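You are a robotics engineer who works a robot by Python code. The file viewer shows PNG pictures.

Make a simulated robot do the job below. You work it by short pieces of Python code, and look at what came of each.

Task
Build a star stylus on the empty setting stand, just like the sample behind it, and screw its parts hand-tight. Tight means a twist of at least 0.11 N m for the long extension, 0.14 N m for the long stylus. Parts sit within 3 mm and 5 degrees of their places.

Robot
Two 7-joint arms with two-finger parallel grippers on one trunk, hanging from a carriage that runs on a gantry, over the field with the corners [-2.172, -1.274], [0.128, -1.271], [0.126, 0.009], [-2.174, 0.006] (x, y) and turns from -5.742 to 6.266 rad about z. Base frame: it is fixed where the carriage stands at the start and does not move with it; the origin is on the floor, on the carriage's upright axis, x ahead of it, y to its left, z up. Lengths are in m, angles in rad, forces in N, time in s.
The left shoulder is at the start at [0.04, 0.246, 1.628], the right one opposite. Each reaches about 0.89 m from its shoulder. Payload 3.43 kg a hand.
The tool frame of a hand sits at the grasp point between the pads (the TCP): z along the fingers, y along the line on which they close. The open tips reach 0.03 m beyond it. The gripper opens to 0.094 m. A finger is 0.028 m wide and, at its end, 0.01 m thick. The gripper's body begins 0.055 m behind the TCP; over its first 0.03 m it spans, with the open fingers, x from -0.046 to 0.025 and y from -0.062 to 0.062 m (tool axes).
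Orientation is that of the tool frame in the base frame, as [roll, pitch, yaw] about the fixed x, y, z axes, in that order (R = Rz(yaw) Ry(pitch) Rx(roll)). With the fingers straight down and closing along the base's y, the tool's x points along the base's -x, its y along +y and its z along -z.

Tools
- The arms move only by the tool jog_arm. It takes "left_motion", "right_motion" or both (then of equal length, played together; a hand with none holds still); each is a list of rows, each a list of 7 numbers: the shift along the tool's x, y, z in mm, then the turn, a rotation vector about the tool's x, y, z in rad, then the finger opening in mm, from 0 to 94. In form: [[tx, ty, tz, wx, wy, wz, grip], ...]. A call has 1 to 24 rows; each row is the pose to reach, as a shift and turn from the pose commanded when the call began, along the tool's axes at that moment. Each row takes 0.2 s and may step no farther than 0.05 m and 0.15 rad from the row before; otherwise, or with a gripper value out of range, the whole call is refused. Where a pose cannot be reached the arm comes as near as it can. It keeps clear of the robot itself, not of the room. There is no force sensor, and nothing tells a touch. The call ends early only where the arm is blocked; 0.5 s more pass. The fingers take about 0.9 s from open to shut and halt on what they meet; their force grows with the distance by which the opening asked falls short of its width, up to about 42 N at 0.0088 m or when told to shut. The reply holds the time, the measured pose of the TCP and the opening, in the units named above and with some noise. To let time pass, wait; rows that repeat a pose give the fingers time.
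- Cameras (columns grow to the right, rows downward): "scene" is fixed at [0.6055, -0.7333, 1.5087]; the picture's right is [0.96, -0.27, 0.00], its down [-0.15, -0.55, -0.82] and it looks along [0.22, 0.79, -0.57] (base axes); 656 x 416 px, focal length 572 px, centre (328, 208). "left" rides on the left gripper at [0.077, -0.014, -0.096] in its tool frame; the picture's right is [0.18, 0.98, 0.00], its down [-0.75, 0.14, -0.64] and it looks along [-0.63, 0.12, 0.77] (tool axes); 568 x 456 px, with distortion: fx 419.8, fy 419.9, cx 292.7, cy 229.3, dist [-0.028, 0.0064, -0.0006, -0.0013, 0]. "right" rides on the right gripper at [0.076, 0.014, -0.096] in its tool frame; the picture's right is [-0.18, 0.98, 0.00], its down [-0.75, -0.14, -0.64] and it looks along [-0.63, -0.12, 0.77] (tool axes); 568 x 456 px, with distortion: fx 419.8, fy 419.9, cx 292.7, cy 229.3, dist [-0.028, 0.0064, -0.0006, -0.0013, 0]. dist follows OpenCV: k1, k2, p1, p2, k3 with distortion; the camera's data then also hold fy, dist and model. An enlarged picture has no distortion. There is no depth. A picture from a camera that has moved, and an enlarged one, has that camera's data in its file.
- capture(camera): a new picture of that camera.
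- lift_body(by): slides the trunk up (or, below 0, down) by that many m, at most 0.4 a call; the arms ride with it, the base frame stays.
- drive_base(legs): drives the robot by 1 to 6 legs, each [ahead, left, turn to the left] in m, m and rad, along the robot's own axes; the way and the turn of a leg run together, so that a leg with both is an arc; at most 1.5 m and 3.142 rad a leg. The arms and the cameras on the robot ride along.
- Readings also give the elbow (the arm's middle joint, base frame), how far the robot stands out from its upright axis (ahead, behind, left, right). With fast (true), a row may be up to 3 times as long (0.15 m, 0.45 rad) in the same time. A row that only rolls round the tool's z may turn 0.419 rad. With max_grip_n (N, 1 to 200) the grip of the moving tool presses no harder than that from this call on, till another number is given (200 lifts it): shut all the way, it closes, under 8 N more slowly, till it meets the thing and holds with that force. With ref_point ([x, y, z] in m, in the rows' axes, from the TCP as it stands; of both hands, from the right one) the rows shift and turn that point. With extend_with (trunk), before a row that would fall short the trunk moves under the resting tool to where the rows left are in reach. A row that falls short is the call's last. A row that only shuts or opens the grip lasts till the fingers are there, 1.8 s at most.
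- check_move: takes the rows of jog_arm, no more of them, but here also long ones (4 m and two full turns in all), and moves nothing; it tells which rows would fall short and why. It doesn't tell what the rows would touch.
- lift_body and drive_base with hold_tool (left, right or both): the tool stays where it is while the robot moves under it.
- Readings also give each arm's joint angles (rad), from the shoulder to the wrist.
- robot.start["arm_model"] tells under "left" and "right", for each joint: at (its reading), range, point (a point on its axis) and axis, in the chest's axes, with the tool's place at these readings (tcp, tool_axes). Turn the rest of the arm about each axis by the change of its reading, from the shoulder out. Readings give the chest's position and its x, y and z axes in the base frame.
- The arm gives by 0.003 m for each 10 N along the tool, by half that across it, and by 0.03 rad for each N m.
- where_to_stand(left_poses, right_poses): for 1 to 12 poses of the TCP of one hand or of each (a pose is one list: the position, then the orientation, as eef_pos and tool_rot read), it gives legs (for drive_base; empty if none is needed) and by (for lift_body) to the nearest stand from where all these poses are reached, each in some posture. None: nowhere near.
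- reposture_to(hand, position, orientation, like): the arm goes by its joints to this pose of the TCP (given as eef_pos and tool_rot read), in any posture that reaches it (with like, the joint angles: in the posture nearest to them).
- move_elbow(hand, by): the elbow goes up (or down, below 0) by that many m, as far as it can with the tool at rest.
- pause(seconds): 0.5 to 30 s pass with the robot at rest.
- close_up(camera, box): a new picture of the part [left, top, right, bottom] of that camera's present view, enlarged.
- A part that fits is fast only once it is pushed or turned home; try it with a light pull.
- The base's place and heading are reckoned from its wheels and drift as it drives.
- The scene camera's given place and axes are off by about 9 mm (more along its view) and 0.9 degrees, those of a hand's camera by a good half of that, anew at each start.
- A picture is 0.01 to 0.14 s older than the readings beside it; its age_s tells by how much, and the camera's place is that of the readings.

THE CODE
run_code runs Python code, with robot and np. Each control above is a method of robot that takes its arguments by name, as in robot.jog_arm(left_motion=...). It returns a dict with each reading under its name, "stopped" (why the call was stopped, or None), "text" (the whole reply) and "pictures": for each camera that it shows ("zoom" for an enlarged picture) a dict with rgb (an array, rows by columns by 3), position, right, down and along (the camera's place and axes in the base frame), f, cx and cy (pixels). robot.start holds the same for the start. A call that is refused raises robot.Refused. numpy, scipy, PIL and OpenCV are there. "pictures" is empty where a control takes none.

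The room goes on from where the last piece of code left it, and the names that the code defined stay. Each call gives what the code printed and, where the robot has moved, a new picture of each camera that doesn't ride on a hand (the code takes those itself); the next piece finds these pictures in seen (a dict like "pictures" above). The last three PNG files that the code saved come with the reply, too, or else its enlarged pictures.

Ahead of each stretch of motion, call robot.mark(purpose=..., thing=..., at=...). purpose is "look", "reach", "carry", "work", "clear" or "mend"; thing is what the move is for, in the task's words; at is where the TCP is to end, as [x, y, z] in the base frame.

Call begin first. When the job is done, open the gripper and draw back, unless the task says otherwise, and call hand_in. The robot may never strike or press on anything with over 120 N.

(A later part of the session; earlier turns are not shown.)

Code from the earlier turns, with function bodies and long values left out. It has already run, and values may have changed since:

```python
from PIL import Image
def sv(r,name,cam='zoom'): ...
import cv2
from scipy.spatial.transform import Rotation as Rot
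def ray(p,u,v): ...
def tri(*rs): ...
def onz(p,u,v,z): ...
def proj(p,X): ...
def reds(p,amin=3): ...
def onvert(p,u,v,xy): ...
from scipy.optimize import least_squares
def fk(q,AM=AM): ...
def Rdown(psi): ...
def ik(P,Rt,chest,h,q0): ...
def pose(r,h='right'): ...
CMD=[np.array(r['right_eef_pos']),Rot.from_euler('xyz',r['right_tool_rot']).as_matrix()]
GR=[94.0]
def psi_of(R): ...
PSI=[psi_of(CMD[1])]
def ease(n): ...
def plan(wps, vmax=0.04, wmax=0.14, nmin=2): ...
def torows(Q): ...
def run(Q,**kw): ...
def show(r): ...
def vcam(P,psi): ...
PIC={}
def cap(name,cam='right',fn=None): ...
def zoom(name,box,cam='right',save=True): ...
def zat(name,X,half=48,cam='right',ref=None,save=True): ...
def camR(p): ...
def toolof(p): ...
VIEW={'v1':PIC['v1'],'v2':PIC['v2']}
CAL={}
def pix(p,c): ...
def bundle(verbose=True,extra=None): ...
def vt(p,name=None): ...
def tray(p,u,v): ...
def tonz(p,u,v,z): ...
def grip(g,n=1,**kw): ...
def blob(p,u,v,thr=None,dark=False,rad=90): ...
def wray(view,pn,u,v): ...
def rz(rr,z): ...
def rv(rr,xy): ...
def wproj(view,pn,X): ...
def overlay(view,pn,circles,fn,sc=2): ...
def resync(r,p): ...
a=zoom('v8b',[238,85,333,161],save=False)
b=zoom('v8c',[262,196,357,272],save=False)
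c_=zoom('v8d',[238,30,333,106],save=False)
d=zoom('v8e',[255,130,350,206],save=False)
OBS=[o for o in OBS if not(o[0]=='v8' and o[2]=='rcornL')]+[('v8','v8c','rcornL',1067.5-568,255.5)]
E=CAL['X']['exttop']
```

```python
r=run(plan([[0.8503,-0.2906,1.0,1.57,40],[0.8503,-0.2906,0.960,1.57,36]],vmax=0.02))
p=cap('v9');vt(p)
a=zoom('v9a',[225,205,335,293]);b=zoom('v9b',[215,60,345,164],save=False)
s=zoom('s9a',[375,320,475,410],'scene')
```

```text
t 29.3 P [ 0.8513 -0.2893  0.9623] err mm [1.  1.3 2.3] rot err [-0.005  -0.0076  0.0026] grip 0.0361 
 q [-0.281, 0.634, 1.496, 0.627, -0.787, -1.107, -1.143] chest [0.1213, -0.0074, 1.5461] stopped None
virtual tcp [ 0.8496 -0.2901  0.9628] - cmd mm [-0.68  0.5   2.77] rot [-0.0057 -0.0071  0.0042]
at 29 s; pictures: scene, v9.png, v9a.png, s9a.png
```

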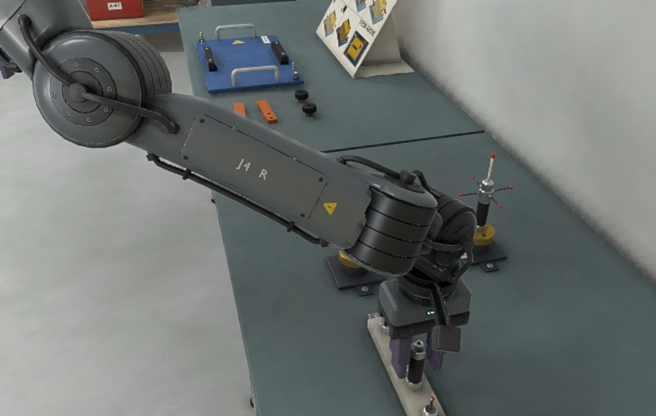

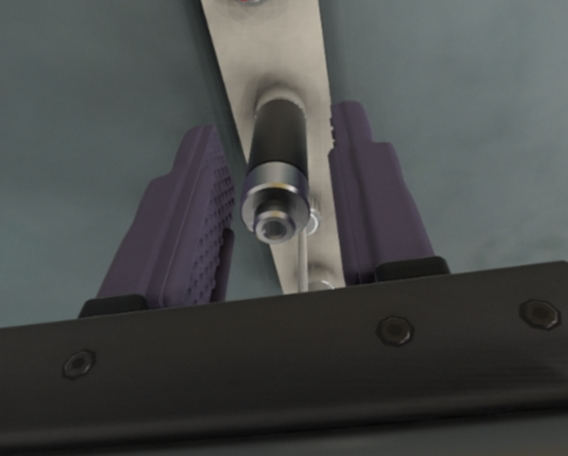

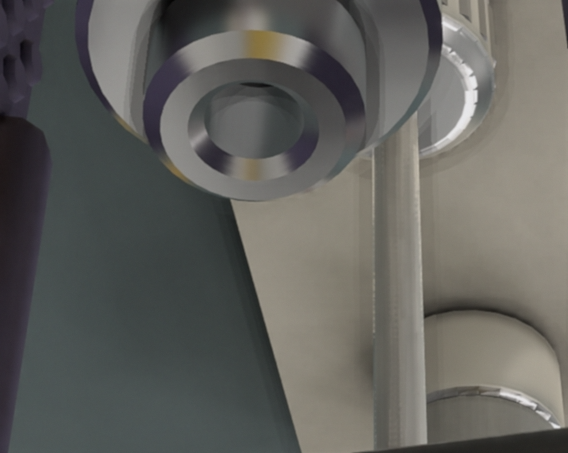

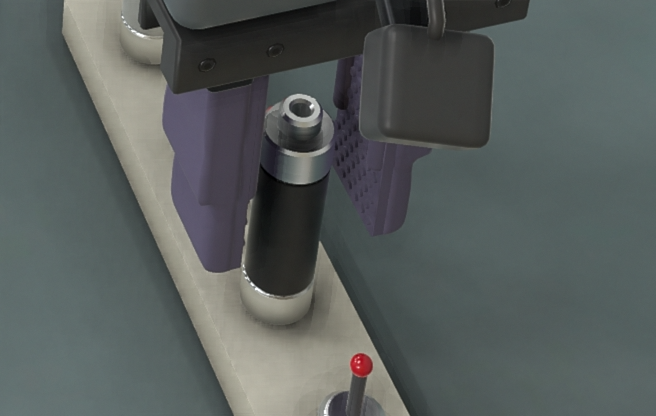

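```python
OBS+=[('v9','v9a','exttop',254.5,131)]
VIEW['v9']=PIC['v9'];bundle(False)
P,R=CAL['T']['v9'];E=CAL['X']['exttop'];print('top in tool',R.T@(E-P),'foot',R.T@(np.array([*E[:2],0.895])-P))
overlay('v9','v9b',[([*E[:2],0.895],0.010)],'o3.png',1)
```

```text
cost 35.24219741613188 mount [-0.0063  0.0024  0.0007 -0.0044  0.0074 -0.0068] sd [0.0004 0.0003 0.0006 0.0017 0.0015 0.0014] 
scene [ 0.0091  0.0108 -0.0044 -0.0018  0.0012 -0.0038] fp [0.0004 0.0006]
v1 [ 0.     -0.0003  0.0004  0.0001 -0.0003 -0.0003]
v2 [-0.0004 -0.0006 -0.0001  0.0001  0.     -0.001 ]
v3 [-0.0009 -0.0001 -0.     -0.      0.0001  0.    ]
v5 [-0.0002  0.0006 -0.0006  0.0002  0.0001  0.0007]
v7 [ 0.0006  0.0007  0.0004  0.0001 -0.0003  0.0002]
v8 [ 0.0007  0.0001  0.0004 -0.0001 -0.0004 -0.0002]
v9 [ 0.0002 -0.0005 -0.0004  0.      0.     -0.    ]
boltM [ 0.8504 -0.0919  0.8859] [0.3 0.3 0.4]
boltP [0.8502 0.0119 0.886 ] [0.3 0.3 0.4]
exttop [ 0.8504 -0.2901  0.9726] [0.4 0.7 1.1]
holeA [ 0.9269 -0.1233  0.8932] [0.3 0.3 0.4]
holeB [ 0.9624 -0.1172  0.8932] [0.3 0.3 0.4]
holeC [ 0.9447 -0.1203  0.8932] [0.3 0.3 0.4]
mA [ 0.8505 -0.0582  0.9233] [0.3 0.3 0.6]
mB [ 0.8505 -0.0223  0.9234] [0.4 0.3 0.6]
mC [ 0.8505 -0.0403  0.9234] [0.3 0.3 0.6]
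pinM [ 0.8504 -0.0578  0.9201] [0.3 0.3 0.5]
pinP [ 0.8503 -0.022   0.9201] [0.3 0.3 0.5]
rbolt [ 0.8504 -0.1529  0.8861] [0.3 0.3 0.4]
rcornL [ 0.8307 -0.1649  0.8956] [0.3 0.3 0.5]
shorttop [ 0.8506 -0.1898  0.9423] [0.3 0.9 0.9]
star0 [0.9    0.0991 0.8862] [0.5 0.7 0.8]
star1 [0.9627 0.083  0.8862] [0.7 0.7 0.8]
star2 [0.9781 0.1461 0.8862] [0.8 0.7 0.8]
star3 [0.9152 0.1619 0.8862] [0.6 0.7 0.8]
styball [ 0.8505 -0.2403  0.956 ] [0.3 0.9 1.1]
top in tool [-0.0005 -0.0007 -0.0103] foot [-0.001  -0.0001  0.0674]
at 29 s; pictures: o3.png
```

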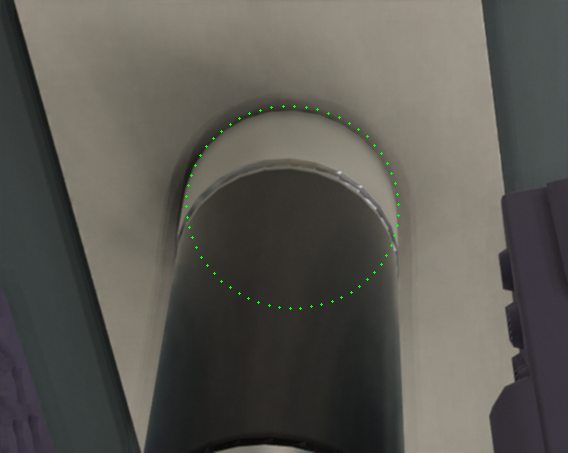

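```python
x,y=0.8505,-0.2904
r=run(np.array([[*CMD[0],1.57,0]]),max_grip_n=200)
if 0.015<r['right_grip_width']<0.023:
    robot.mark(purpose='carry',thing='long extension',at=[0.8505,-0.0403,0.998])
    r=run(np.array([[x,y,z,1.57,0] for z in (0.9635,0.969,0.976,0.984)]))
p=cap('v10');vt(p)
a=zoom('v10a',[225,165,335,253],save=False);b=zoom('v10b',[215,60,345,164],save=False)
Image.fromarray(np.hstack([a['rgb'],b['rgb']])).save('gg.png')
s=zoom('s10a',[380,335,455,400],'scene')
```

```text
t 30.3 P [ 0.8515 -0.2892  0.9624] err mm [1.2 1.4 2.4] rot err [-0.005  -0.0076  0.0026] grip 0.0192 
 q [-0.281, 0.634, 1.496, 0.627, -0.787, -1.107, -1.143] chest [0.1213, -0.0074, 1.5462] stopped None
t 31.5 P [ 0.8505 -0.2907  0.9849] err mm [ 0.  -0.3  0.9] rot err [-0.005  -0.0076  0.0026] grip 0.0192 
 q [-0.284, 0.606, 1.557, 0.737, -0.894, -1.194, -1.066] chest [0.1213, -0.0074, 1.5461] stopped None
virtual tcp [ 0.85   -0.29    0.9859] - cmd mm [-0.47  0.43  1.88] rot [-0.0072 -0.0086  0.0021]
at 32 s; pictures: scene, v10.png, gg.png, s10a.png
```

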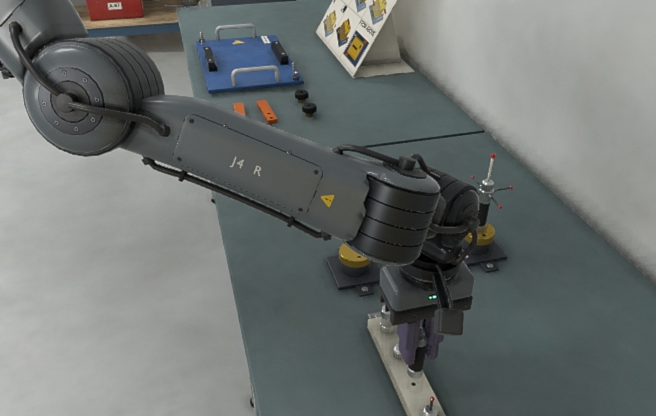

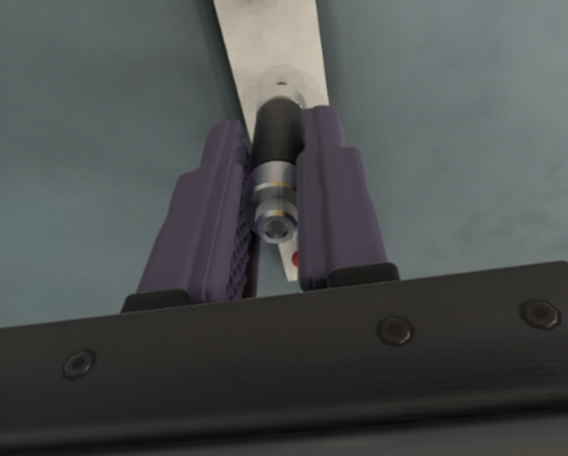

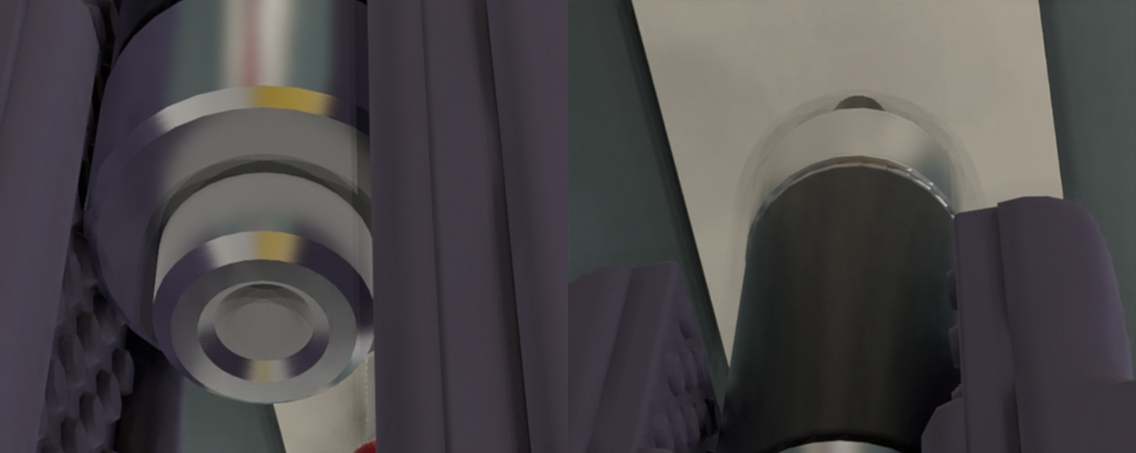

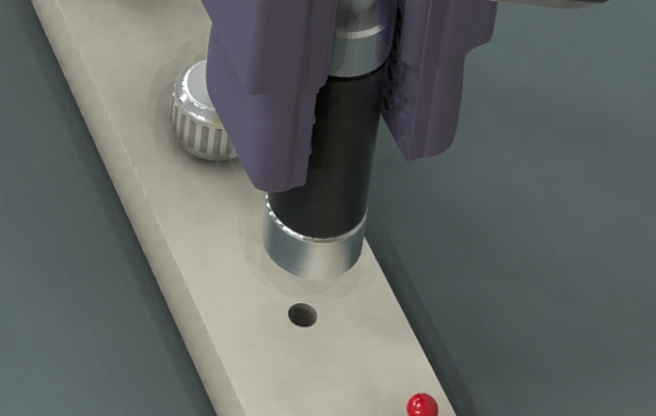

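```python
Q=plan([[0.848,-0.28,1.035,1.7,0],[0.845,-0.21,1.055,2.1,0],[0.849,-0.09,1.04,2.8,0],[0.8512,-0.0403,1.008,3.05,0]],vmax=0.03)
t=robot.check_move(right_motion=torows(Q))['text'];print(len(Q),t)
if t.startswith('every row'):
    r=run(Q);print(r['text'])
    p=cap('v11');vt(p)
    s=zoom('s11a',[325,205,395,275],'scene')
```

```text
15 every row is in reach
t 34.9 P [ 0.8514 -0.0389  1.0075] err mm [ 0.2  1.4 -0.5] rot err [-0.0048 -0.0016 -0.0014] grip 0.0192 
 q [0.04, 0.456, 1.171, 1.072, -1.126, -1.426, -1.934] chest [0.1218, -0.0081, 1.5472] stopped None
clock: 34.9
left_eef_pos: [0.2284, 0.5592, 1.081]
left_tool_rot: [3.141, 0.0, -1.938]
left_grip_width: 0.0939
left_joint angles: [0.469, -0.122, -0.225, 1.196, -0.044, -1.681, 0.298]
left_elbow: [0.014, 0.2681, 1.2653]
right_eef_pos: [0.8514, -0.0389, 1.0075]
right_tool_rot: [3.137, -0.002, -0.093]
right_grip_width: 0.0192
right_joint angles: [0.04, 0.456, 1.171, 1.072, -1.126, -1.426, -1.934]
right_elbow: [0.5367, -0.1014, 1.2577]
right joints allow a turn about the tool's z of: [6.283, -2.269]
trunk travel left (down, up): [-0.701, 0.08]
robot x, y, heading: [0.1243, -0.0072, 1.205]
stands out: [0.617, 0.094, 0.31, 0.795]
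chest position: [0.1218, -0.0081, 1.5472]
chest axes: [[0.3595, 0.9332, 0.0], [-0.9332, 0.3595, 0.0001], [0.0001, 0.0, 1.0]]
virtual tcp [ 0.8514 -0.0378  1.0071] - cmd mm [ 0.17  2.5  -0.86] rot [-0.0034 -0.0025  0.0002]
at 35 s; pictures: scene, v11.png, s11a.png
```

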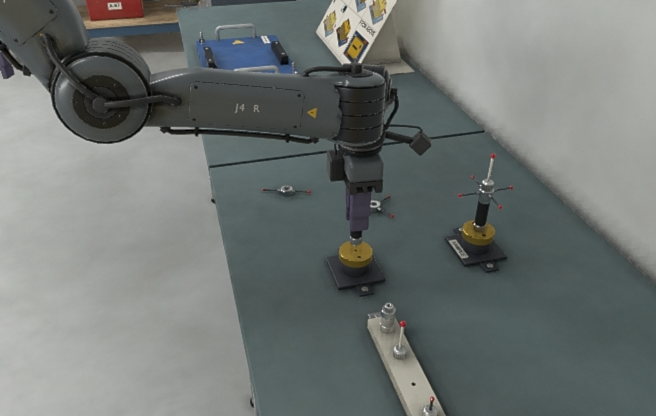

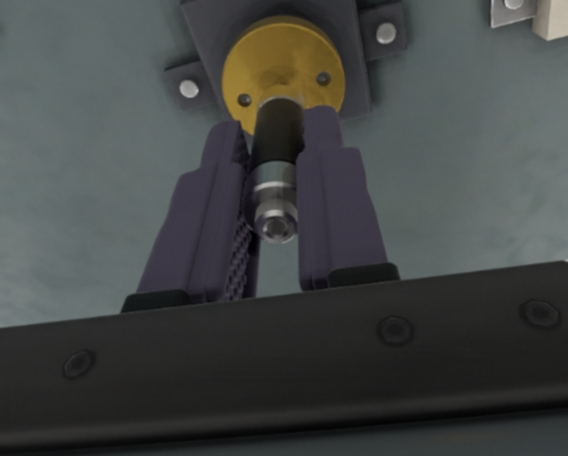

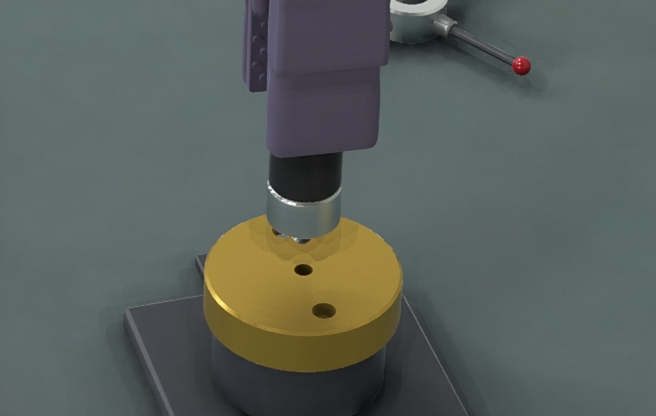

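```python
a=zoom('v11a',[232,52,337,136],save=False);b=zoom('v11b',[142,50,237,126],save=False);c_=zoom('v11c',[339,0,434,76],save=False);d=zoom('v11d',[225,165,335,253],save=False)
Image.fromarray(np.hstack([a['rgb'],d['rgb']])).save('gg.png')
print(blob(b,284,226),blob(c_,284,200))
s=PIC['s11a'];Image.fromarray(cv2.resize(s['rgb'][160:330,220:390],None,fx=5,fy=5,interpolation=cv2.INTER_CUBIC)).save('hh.png')
print(blob(s,303,270,dark=True,rad=14),blob(s,323,311,dark=True,rad=16))
```

```text
(280.9, 232.9, (92.46436309814453, 111.8100357055664)) (279.7, 201.1, (107.21858215332031, 126.5229721069336))
(303.0, 269.5, (10.860780715942383, 16.493000030517578)) (323.1, 310.3, (13.87094783782959, 22.461214065551758))
at 35 s; pictures: gg.png, hh.png
```

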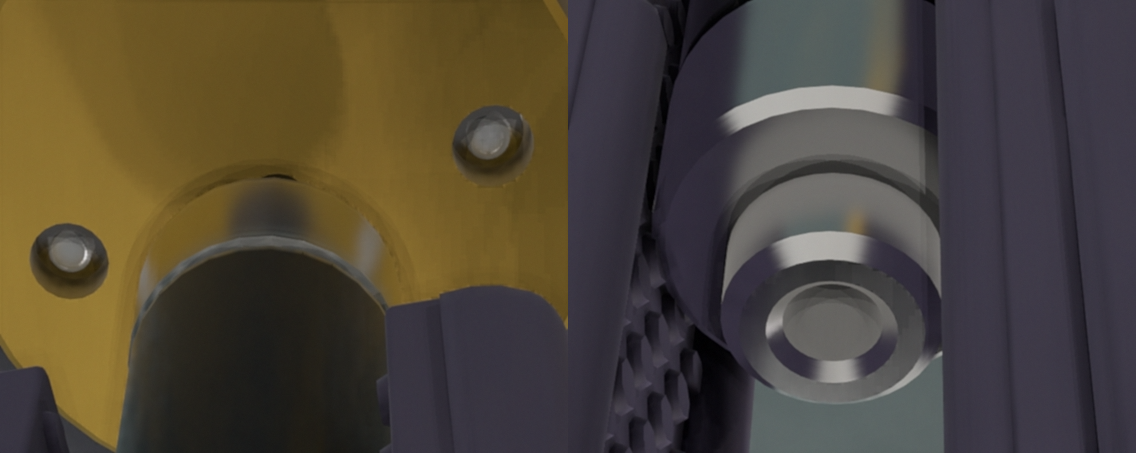

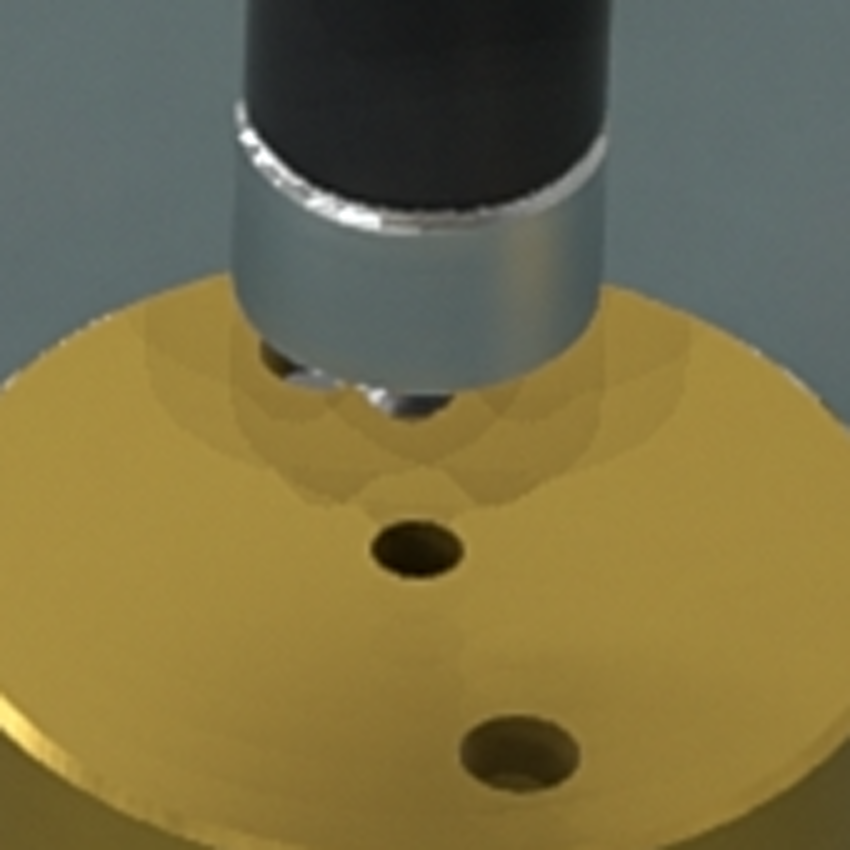

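```python
OBS+=[('v11','v11a','mB',69,260.7),('v11','v11a','mA',492,146),('v11','v11b','boltP',281,233.5),('v11','v11c','boltM',280,202)]
VIEW['v11']=PIC['v11'];bundle(False)
P,R=CAL['T']['v11'];print('P',P,P-CMD[0])
def circ_res(view,pn,C,rad,uv):
    X=rz(wray(view,pn,*uv),C[2]);return np.linalg.norm(X[:2]-C[:2])-rad
def sil_res(view,pn,C,rad,uv):
    o,d=wray(view,pn,*uv);n=np.cross(d,[0,0,1.]);n/=np.linalg.norm(n);return abs((np.array(C)-o)@n)-rad
h2=lambda u,v:(220+(u+.5)/5-.5,160+(v+.5)/5-.5)
def f(x):
    C=x[:3];rad=x[3]
    res=[sil_res('scene','s11a',C,rad,h2(232,250)),sil_res('scene','s11a',C,rad,h2(604,250))]
    res+=[circ_res('scene','s11a',C,rad,h2(*uv)) for uv in((420,395),(300,370),(540,370))]
    res+=[circ_res('v11','v11a',C,rad,uv) for uv in((268,176),(200,192),(340,190))]
    res+=[sil_res('v11','v11a',C,rad,(131,325)),(sil_res('v11','v11a',C,rad,(388,290))),(rad-0.01)*1]
    return np.array(res)*1000
s=least_squares(f,[0.851,-0.038,0.94,0.01]);print(s.x,s.fun)
FT=s.x[:3];print('foot in tool',R.T@(FT-P),'foot - hole',(FT-CAL['X']['mC'])*1000)
print('top in tool',tonz(PIC['v11d'],832-568,331,-0.0103))
print('stud tip',rv(wray('scene','s11a',*h2(408,395)),FT))
overlay('v11','v11a',[(FT,0.01),(FT+[0,0,0.01],0.01),(CAL['X']['mC'],0.0025)],'o.png')
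```

```text
cost 43.158714337454505 mount [-0.0063  0.0023  0.0008 -0.0046  0.0079 -0.0054] sd [0.0003 0.0002 0.0005 0.0015 0.0012 0.0012] 
scene [ 0.0086  0.0108 -0.0062  0.0001  0.002  -0.0039] fp [0.0003 0.0006]
v1 [ 0.0001 -0.      0.0005  0.0001 -0.0004 -0.0004]
v2 [-0.0004 -0.0003 -0.0002  0.0002  0.0001 -0.001 ]
v3 [-0.0008  0.     -0.0001  0.      0.0001  0.    ]
v5 [-0.      0.0009 -0.0004  0.0002  0.0001  0.0009]
v7 [ 0.0008  0.0009  0.0006  0.     -0.0003  0.0002]
v8 [ 0.0008  0.0002  0.0003 -0.0001 -0.0005 -0.0004]
v9 [ 0.0002 -0.0006 -0.0004  0.      0.     -0.    ]
v11 [-0.0007 -0.0013 -0.0003 -0.0008  0.0002 -0.0001]
boltM [ 0.8506 -0.0916  0.8859] [0.2 0.2 0.4]
boltP [0.8506 0.0123 0.886 ] [0.3 0.3 0.4]
exttop [ 0.8506 -0.2897  0.9721] [0.4 0.7 1. ]
holeA [ 0.9271 -0.123   0.8933] [0.2 0.3 0.4]
holeB [ 0.9626 -0.117   0.8932] [0.3 0.3 0.4]
holeC [ 0.9448 -0.12    0.8933] [0.3 0.3 0.4]
mA [ 0.8509 -0.0579  0.923 ] [0.2 0.2 0.4]
mB [ 0.8509 -0.0219  0.9231] [0.2 0.3 0.4]
mC [ 0.8508 -0.04    0.9234] [0.3 0.2 0.5]
pinM [ 0.8506 -0.0575  0.92  ] [0.2 0.3 0.4]
pinP [ 0.8506 -0.0217  0.92  ] [0.3 0.3 0.4]
rbolt [ 0.8505 -0.1526  0.8861] [0.2 0.3 0.4]
rcornL [ 0.8309 -0.1646  0.8954] [0.2 0.3 0.4]
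shorttop [ 0.8507 -0.1894  0.942 ] [0.3 0.8 0.9]
star0 [0.9004 0.0995 0.8865] [0.5 0.7 0.8]
star1 [0.9631 0.0835 0.8865] [0.7 0.6 0.8]
star2 [0.9786 0.1465 0.8865] [0.7 0.6 0.8]
star3 [0.9156 0.1623 0.8865] [0.6 0.6 0.8]
styball [ 0.8506 -0.2398  0.9555] [0.3 0.8 1. ]
P [ 0.8507 -0.0391  1.0068] [-0.0005  0.0012 -0.0012]
[ 0.8506 -0.039   0.941   0.0099] [ 0.1398  0.0646 -0.162   0.1649 -0.0866 -0.0643 -0.127   0.5756 -0.1899
 -0.4527 -0.1377]
foot in tool [-0.0003 -0.0003  0.0658] foot - hole [-0.2478  0.9656 17.6435]
top in tool [-0.0002 -0.0001 -0.0103]
stud tip [ 0.8503 -0.0389  0.9333]
at 35 s; pictures: o.png
```

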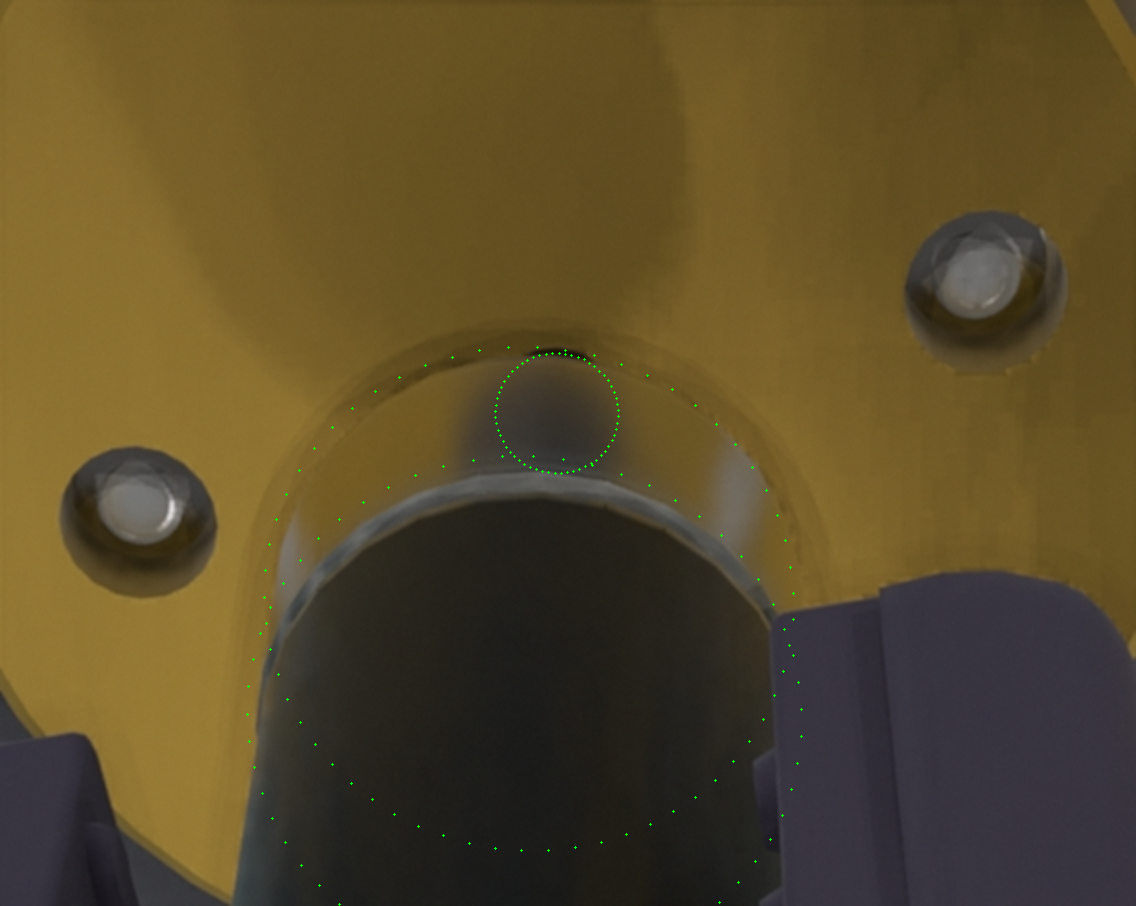

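```python
x,y=CMD[0][0]+0.0002,CMD[0][1]-0.0009
r=run(np.array([[x,y,z,3.05,0] for z in (1.004,1.001,0.9985,0.996,0.994)]))
p=cap('v12');vt(p)
s=zoom('s12a',[325,205,395,275],'scene',save=False)
a=zoom('v12a',[232,52,337,136],save=False);d=zoom('v12d',[225,165,335,253],save=False)
Image.fromarray(np.hstack([a['rgb'],d['rgb']])).save('gg.png')
Image.fromarray(cv2.resize(s['rgb'][160:330,220:390],None,fx=5,fy=5,interpolation=cv2.INTER_CUBIC)).save('hh.png')
```

```text
t 36.3 P [ 0.8512 -0.04    0.9941] err mm [-0.2  1.2  0.1] rot err [-0.0006  0.0001  0.0056] grip 0.0192 
 q [0.014, 0.471, 1.124, 1.035, -1.077, -1.361, -1.955] chest [0.1219, -0.0081, 1.5472] stopped None
virtual tcp [ 0.8507 -0.0404  0.9938] - cmd mm [-0.68  0.8  -0.15] rot [-0.0029 -0.0012  0.006 ]
at 36 s; pictures: scene, v12.png, gg.png, hh.png
```

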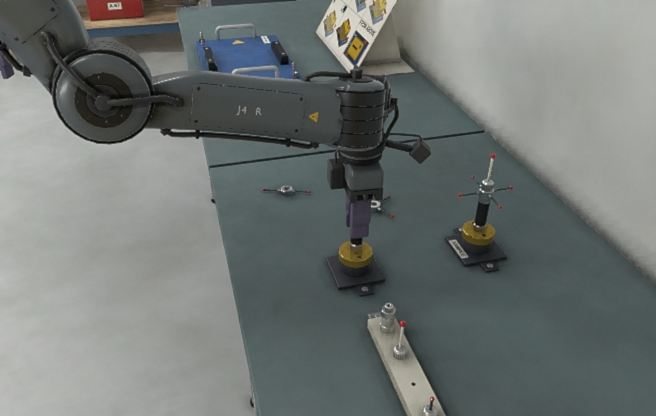

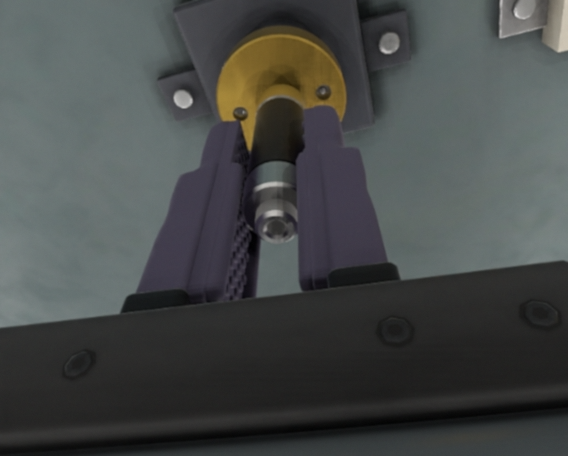

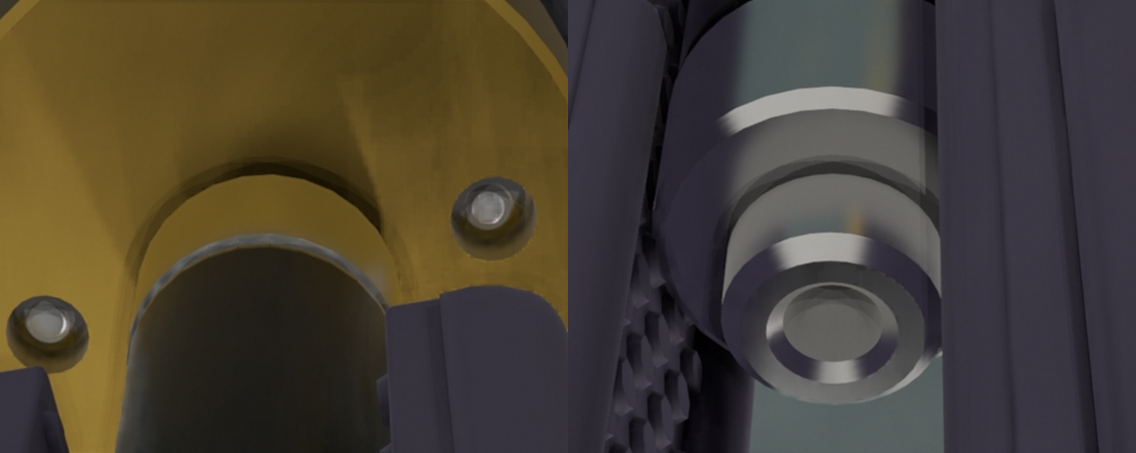

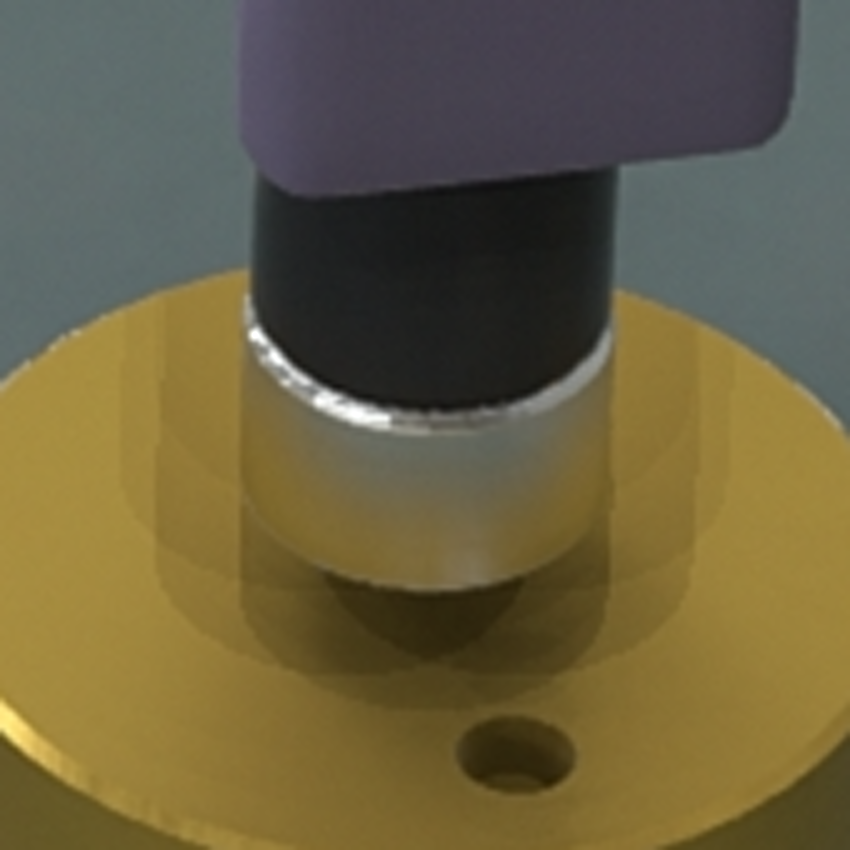

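```python
def rollrows(ang,dz0=0.0,dz1=0.0,g=0,step=0.40,pre=()):
    rows=[[0,0,dz0*1000,0,0,0,float(gg)] for gg in pre]
    if dz0 and not pre: rows.append([0,0,dz0*1000,0,0,0,g])
    n=int(np.ceil(abs(ang)/step))+1
    w=np.ones(n);w[0]=w[-1]=0.5;a=np.cumsum(w)/w.sum()*ang
    rows+=[[0,0,float((dz0+dz1*t/ang)*1000),0,0,float(t),g] for t in a]
    return rows
def dorows(rows,**kw):
    r=robot.jog_arm(right_motion=rows,**kw)
    l=rows[-1];CMD[0]=CMD[0]+CMD[1]@np.array(l[:3])/1000;CMD[1]=CMD[1]@Rot.from_rotvec(l[3:6]).as_matrix();PSI[0]-=l[5];GR[0]=l[6]
    if r['stopped'] or 'short' in r['text']: print(r['text'])
    show(r);return r
rows=rollrows(5.9,0.003)
t=robot.check_move(right_motion=rows)['text'];print(len(rows),t)
def look(n,box=[325,205,395,275]):
    p=cap('v%d'%n);vt(p)
    s=zoom('s%da'%n,box,'scene',save=False)
    a=zoom('v%da'%n,[232,52,337,136],save=False);d=zoom('v%dd'%n,[225,165,335,253],save=False)
    Image.fromarray(np.hstack([a['rgb'],d['rgb']])).save('gg.png')
    Image.fromarray(cv2.resize(s['rgb'][160:330,220:390],None,fx=5,fy=5,interpolation=cv2.INTER_CUBIC)).save('hh.png')
if t.startswith('every row'):
    robot.mark(purpose='work',thing='long extension',at=[0.851,-0.04,0.990])
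    r=dorows(rows);print(r['text']);look(13)
```

```text
17 every row is in reach
t 40.1 P [ 0.8517 -0.0399  0.9924] err mm [0.3 1.3 1.4] rot err [-0.0034 -0.001  -0.0016] grip 0.0192 
 q [0.616, 0.375, 1.499, 0.939, 1.265, -0.946, 1.361] chest [0.1223, -0.0079, 1.5477] stopped None
clock: 40.1
left_eef_pos: [0.2292, 0.5616, 1.082]
left_tool_rot: [3.141, 0.0, -1.938]
left_grip_width: 0.0939
left_joint angles: [0.469, -0.122, -0.225, 1.196, -0.044, -1.679, 0.298]
left_elbow: [0.014, 0.2681, 1.2653]
right_eef_pos: [0.8517, -0.0399, 0.9924]
right_tool_rot: [3.138, 0.0, 0.29]
right_grip_width: 0.0192
right_joint angles: [0.616, 0.375, 1.499, 0.939, 1.265, -0.946, 1.361]
right_elbow: [0.5729, 0.0536, 1.3021]
right joints allow a turn about the tool's z of: [2.443, -6.283]
trunk travel left (down, up): [-0.701, 0.08]
robot x, y, heading: [0.1244, -0.0072, 1.205]
stands out: [0.618, 0.094, 0.31, 0.789]
chest position: [0.1223, -0.0079, 1.5477]
chest axes: [[0.3594, 0.9332, 0.0004], [-0.9332, 0.3594, -0.0003], [-0.0004, -0.0003, 1.0]]
virtual tcp [ 0.8497 -0.0402  0.9921] - cmd mm [-1.74  0.98  1.12] rot [-0.0017 -0.0025 -0.0006]
at 40 s; pictures: scene, v13.png, gg.png, hh.png
```

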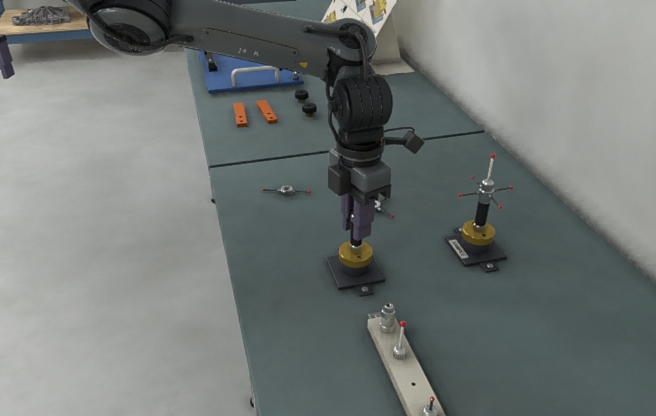

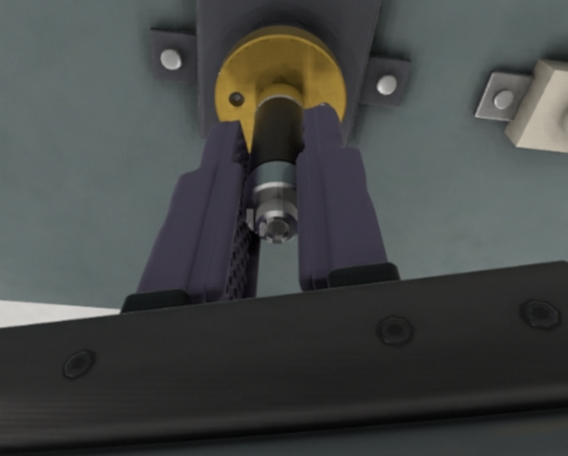

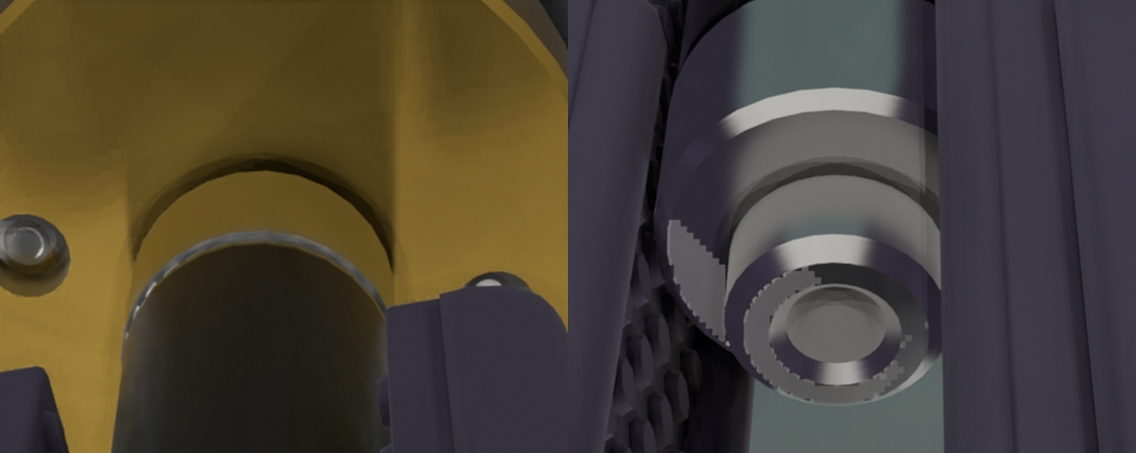

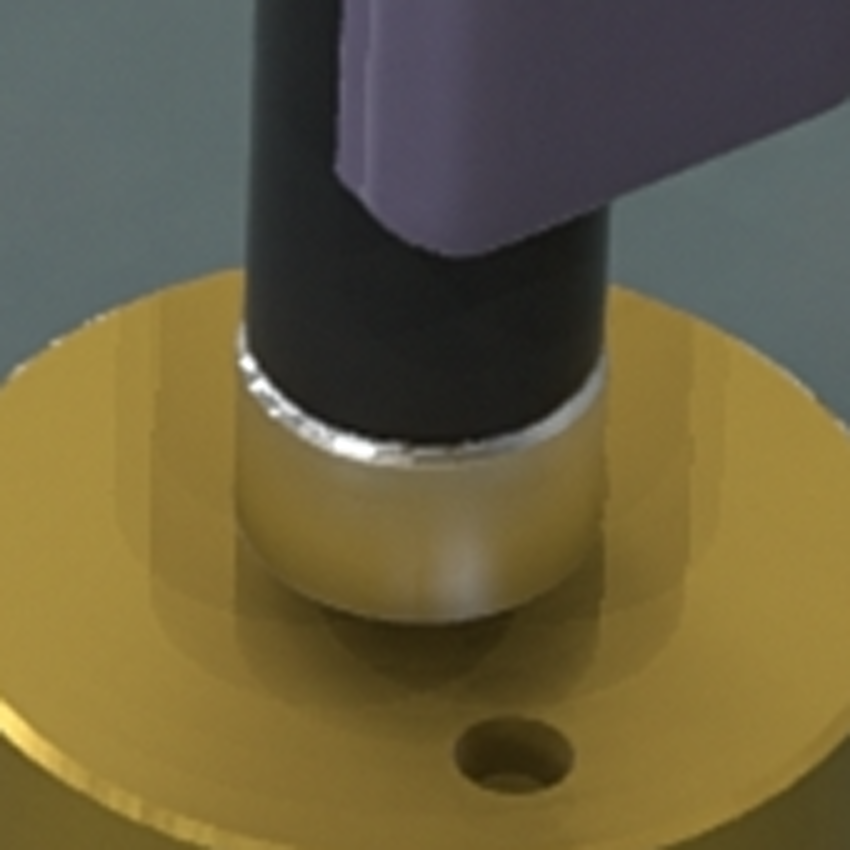

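```python
def footfit(pn,l,rgt,bot,ring):
    s=PIC[pn]
    a=blob(s,323,311,dark=True,rad=16)[:2];sh=rz(wray('scene',pn,*a),CAL['X']['mA'][2])-CAL['X']['mA']
    C=CAL['X']['mC']+sh
    o,d=wray('scene',pn,*h2((l+rgt)/2,bot));u=d[:2]/np.linalg.norm(d[:2])
    zb=rv((o,d),C[:2]-u*0.01)[2];zr=rv(wray('scene',pn,*h2((l+rgt)/2,ring)),C[:2]-u*0.0095)[2]
    print(pn,'plate shift',sh*1000,'foot edge above plate',round((zb-C[2])*1000,2),'black begins',round((zr-C[2])*1000,2))
footfit('s12a',241,611,592,410);footfit('s13a',235,606,624,442)
ss=zoom('ssa',[445,195,515,265],'scene',save=False)
Image.fromarray(cv2.resize(ss['rgb'][120:290,240:410],None,fx=5,fy=5,interpolation=cv2.INTER_CUBIC)).save('hh.png')
Image.fromarray(cv2.resize(np.vstack([PIC['v12d']['rgb'][70:180,120:380],PIC['v13d']['rgb'][70:180,120:380]]),None,fx=4,fy=4,interpolation=cv2.INTER_CUBIC)).save('gg.png')
```

```text
s12a plate shift [-0.1713  0.3791  0.    ] foot edge above plate 4.9 black begins 16.91
s13a plate shift [0.0487 1.6675 0.    ] foot edge above plate 1.64 black begins 13.71
at 40 s; pictures: hh.png, gg.png
```

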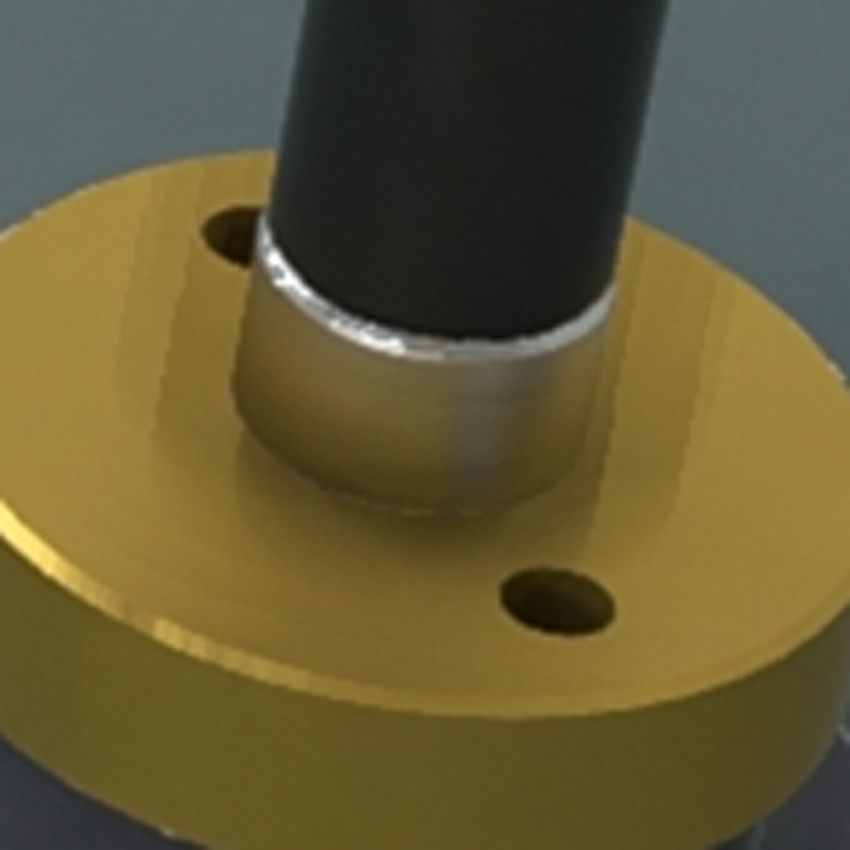

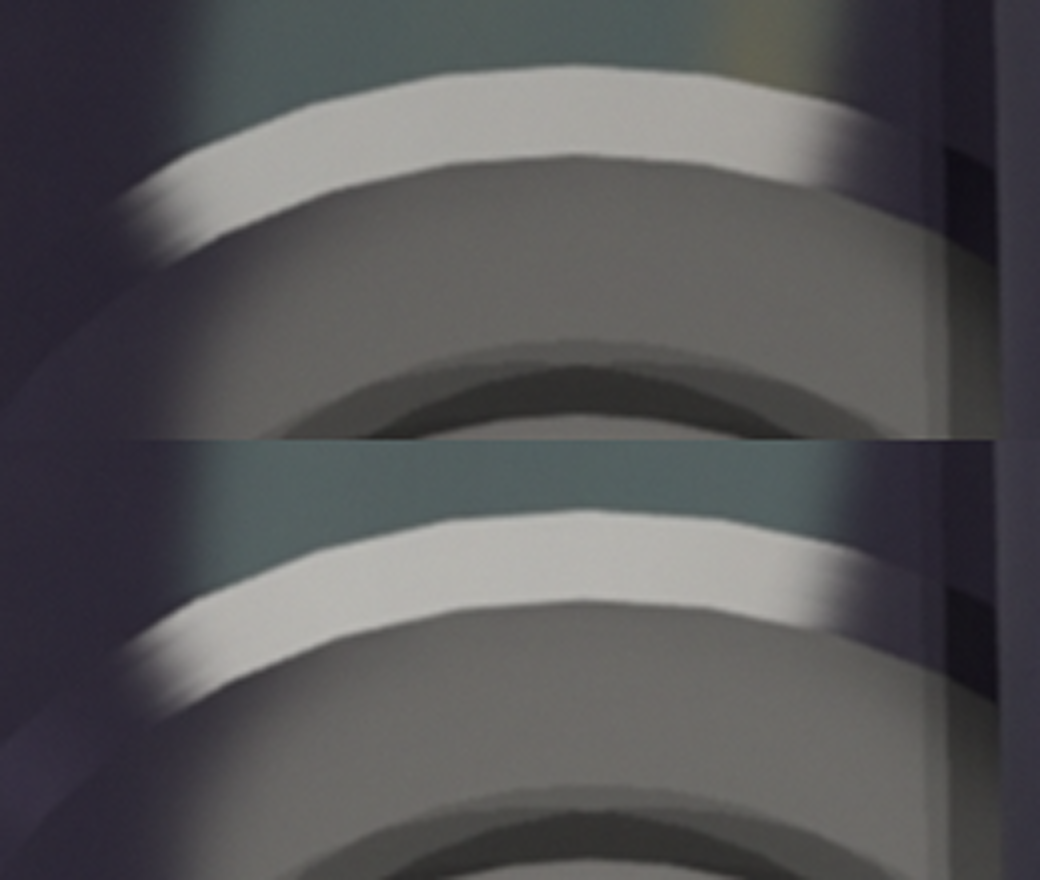

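```python
def footfit(pn,hole,mid,bot,ring,hh=h2):
    A=rz(wray('scene',pn,*hh(*hole)),CAL['X']['mA'][2]);C=A+[0,0.018,0]
    o,d=wray('scene',pn,*hh(mid,bot));u=d[:2]/np.linalg.norm(d[:2])
    zb=rv((o,d),C[:2]-u*0.01)[2];zr=rv(wray('scene',pn,*hh(mid,ring)),C[:2]-u*0.0095)[2]
    print(pn,C,'foot edge above plate',round((zb-C[2])*1000,2),'black begins',round((zr-C[2])*1000,2))
footfit('s12a',(516,755),426,592,410);footfit('s13a',(514,755),420,624,442)
footfit('ssa',(557,602),415,513,339,lambda u,v:(240+(u+.5)/5-.5,120+(v+.5)/5-.5))
rows=rollrows(2.0,0.0)
t=robot.check_move(right_motion=rows)['text'];print(len(rows),t)
if t.startswith('every row'):
    r=dorows(rows);print([l for l in r['text'].split('\n') if 'allow' in l]);look(14)
```

```text
s12a [ 0.8508 -0.0397  0.923 ] foot edge above plate 5.24 black begins 17.24
s13a [ 0.8507 -0.0396  0.923 ] foot edge above plate 3.02 black begins 15.06
ssa [ 1.0703 -0.0392  0.923 ] foot edge above plate 0.68 black begins 12.16
6 every row is in reach
t 41.8 P [ 0.851  -0.0416  0.9933] err mm [-0.4 -0.4  2.3] rot err [-0.0059  0.0014 -0.0016] grip 0.0192 
 q [0.965, 0.506, 2.049, 0.988, 1.148, -0.344, 2.936] chest [0.1218, -0.0081, 1.5473] stopped None
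["right joints allow a turn about the tool's z of: [0.524, -6.283]"]
virtual tcp [ 0.8507 -0.0409  0.9918] - cmd mm [-0.67  0.27  0.83] rot [-0.0054  0.0031 -0.001 ]
at 42 s; pictures: scene, v14.png, gg.png, hh.png
```

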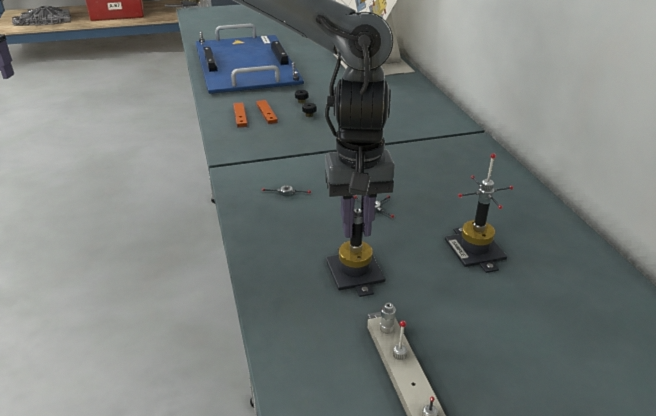

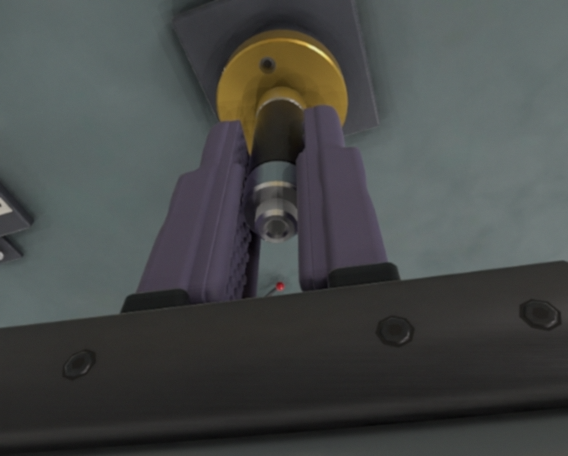

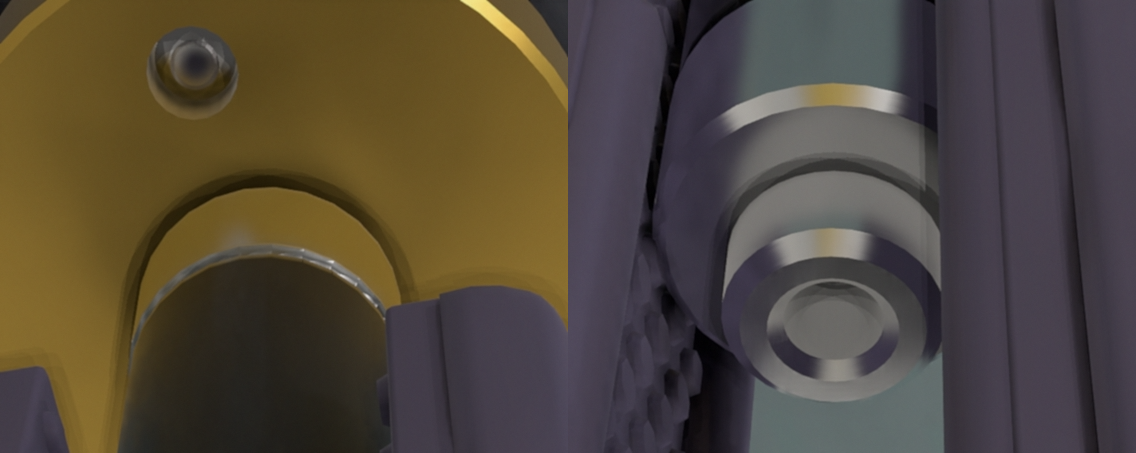

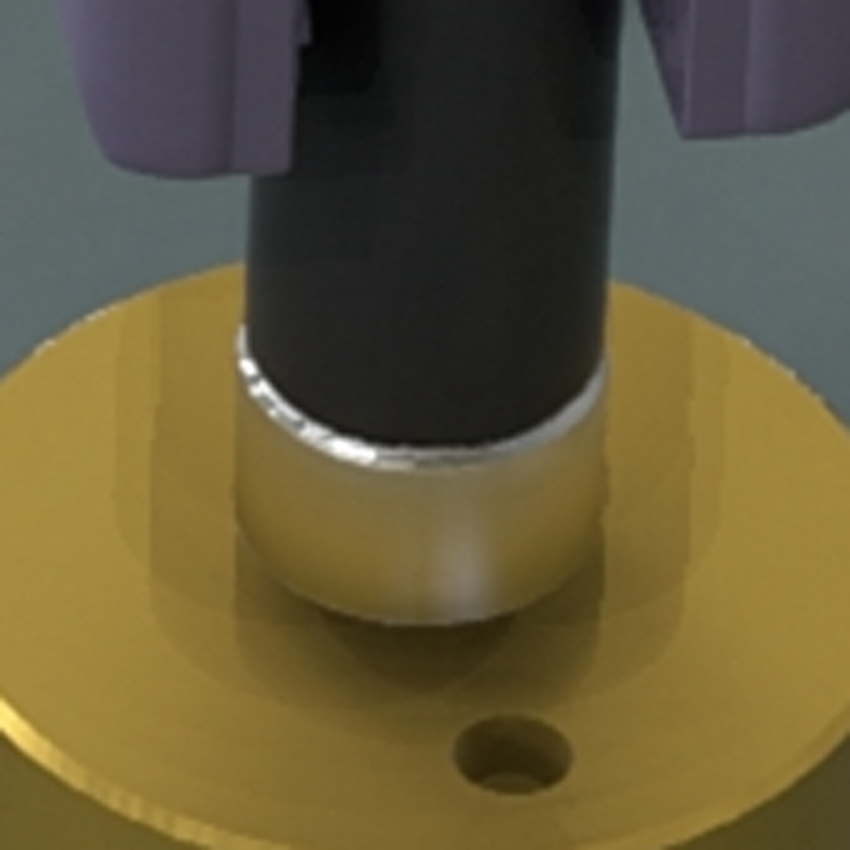

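```python
def rewind(ang,gopen=30):
    rows=[[0,0,0,0,0,0,gopen]]+rollrows(-ang,g=gopen,step=0.415)
    rows.append(rows[-1][:6]+[0]);return rows
rows=rewind(8.6);t=robot.check_move(right_motion=rows)['text'];print(len(rows),t)
if t.startswith('every row'):
    r=dorows(rows);print([l for l in r['text'].split('\n') if 'allow' in l])
    look(15)
    rows=rollrows(8.6,step=0.415);t=robot.check_move(right_motion=rows)['text'];print(len(rows),t)
```

```text
Traceback (most recent call last):
  File "code42", line 5, in <module>
    rows=rewind(8.6);t=robot.check_move(right_motion=rows)['text'];print(len(rows),t)
                       ~~~~~~~~~~~~~~~~^^^^^^^^^^^^^^^^^^^
Refused: -7.166666666666667 is not a number from -6.98132 to 6.98132
at 42 s; pictures: none, as the robot has not moved
```

```python
rows=rewind(6.9);t=robot.check_move(right_motion=rows)['text'];print(len(rows),t)
if t.startswith('every row'):
    r=dorows(rows);print([l for l in r['text'].split('\n') if 'allow' in l])
    look(15)
    rows=rollrows(6.9,step=0.415);t=robot.check_move(right_motion=rows)['text'];print(len(rows),t)
    if t.startswith('every row') and 0.017<r['right_grip_width']<0.022:
        r=dorows(rows);print([l for l in r['text'].split('\n') if 'allow' in l]);look(16)
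        Image.fromarray(cv2.resize(np.hstack([PIC[k]['rgb'][200:330,245:365] for k in('s14a','s15a','s16a')]),None,fx=5,fy=5,interpolation=cv2.INTER_CUBIC)).save('hh.png')
```

```text
20 every row is in reach
t 46.9 P [ 0.8523 -0.0418  0.991 ] err mm [ 0.9 -0.6  0. ] rot err [-0.007   0.0004  0.0036] grip 0.0188 
 q [0.084, 0.309, 1.183, 1.19, -0.424, -1.501, -1.63] chest [0.1212, -0.0087, 1.5481] stopped None
["right joints allow a turn about the tool's z of: [6.283, -3.316]"]
virtual tcp [ 0.8491 -0.0417  0.9912] - cmd mm [-2.34 -0.48  0.15] rot [-0.009   0.0009  0.0037]
18 every row is in reach
t 51.0 P [ 0.8508 -0.0397  0.9931] err mm [-0.6  1.5  2.1] rot err [-0.004  -0.     -0.0016] grip 0.0188 
 q [0.997, 0.517, 2.094, 1.009, 1.122, -0.298, 2.896] chest [0.1217, -0.0076, 1.5474] stopped None
["right joints allow a turn about the tool's z of: [0.524, -6.283]"]
virtual tcp [ 0.8502 -0.0403  0.9916] - cmd mm [-1.21  0.88  0.58] rot [-0.0079 -0.0023  0.0012]
at 51 s; pictures: scene, v16.png, gg.png, hh.png
```

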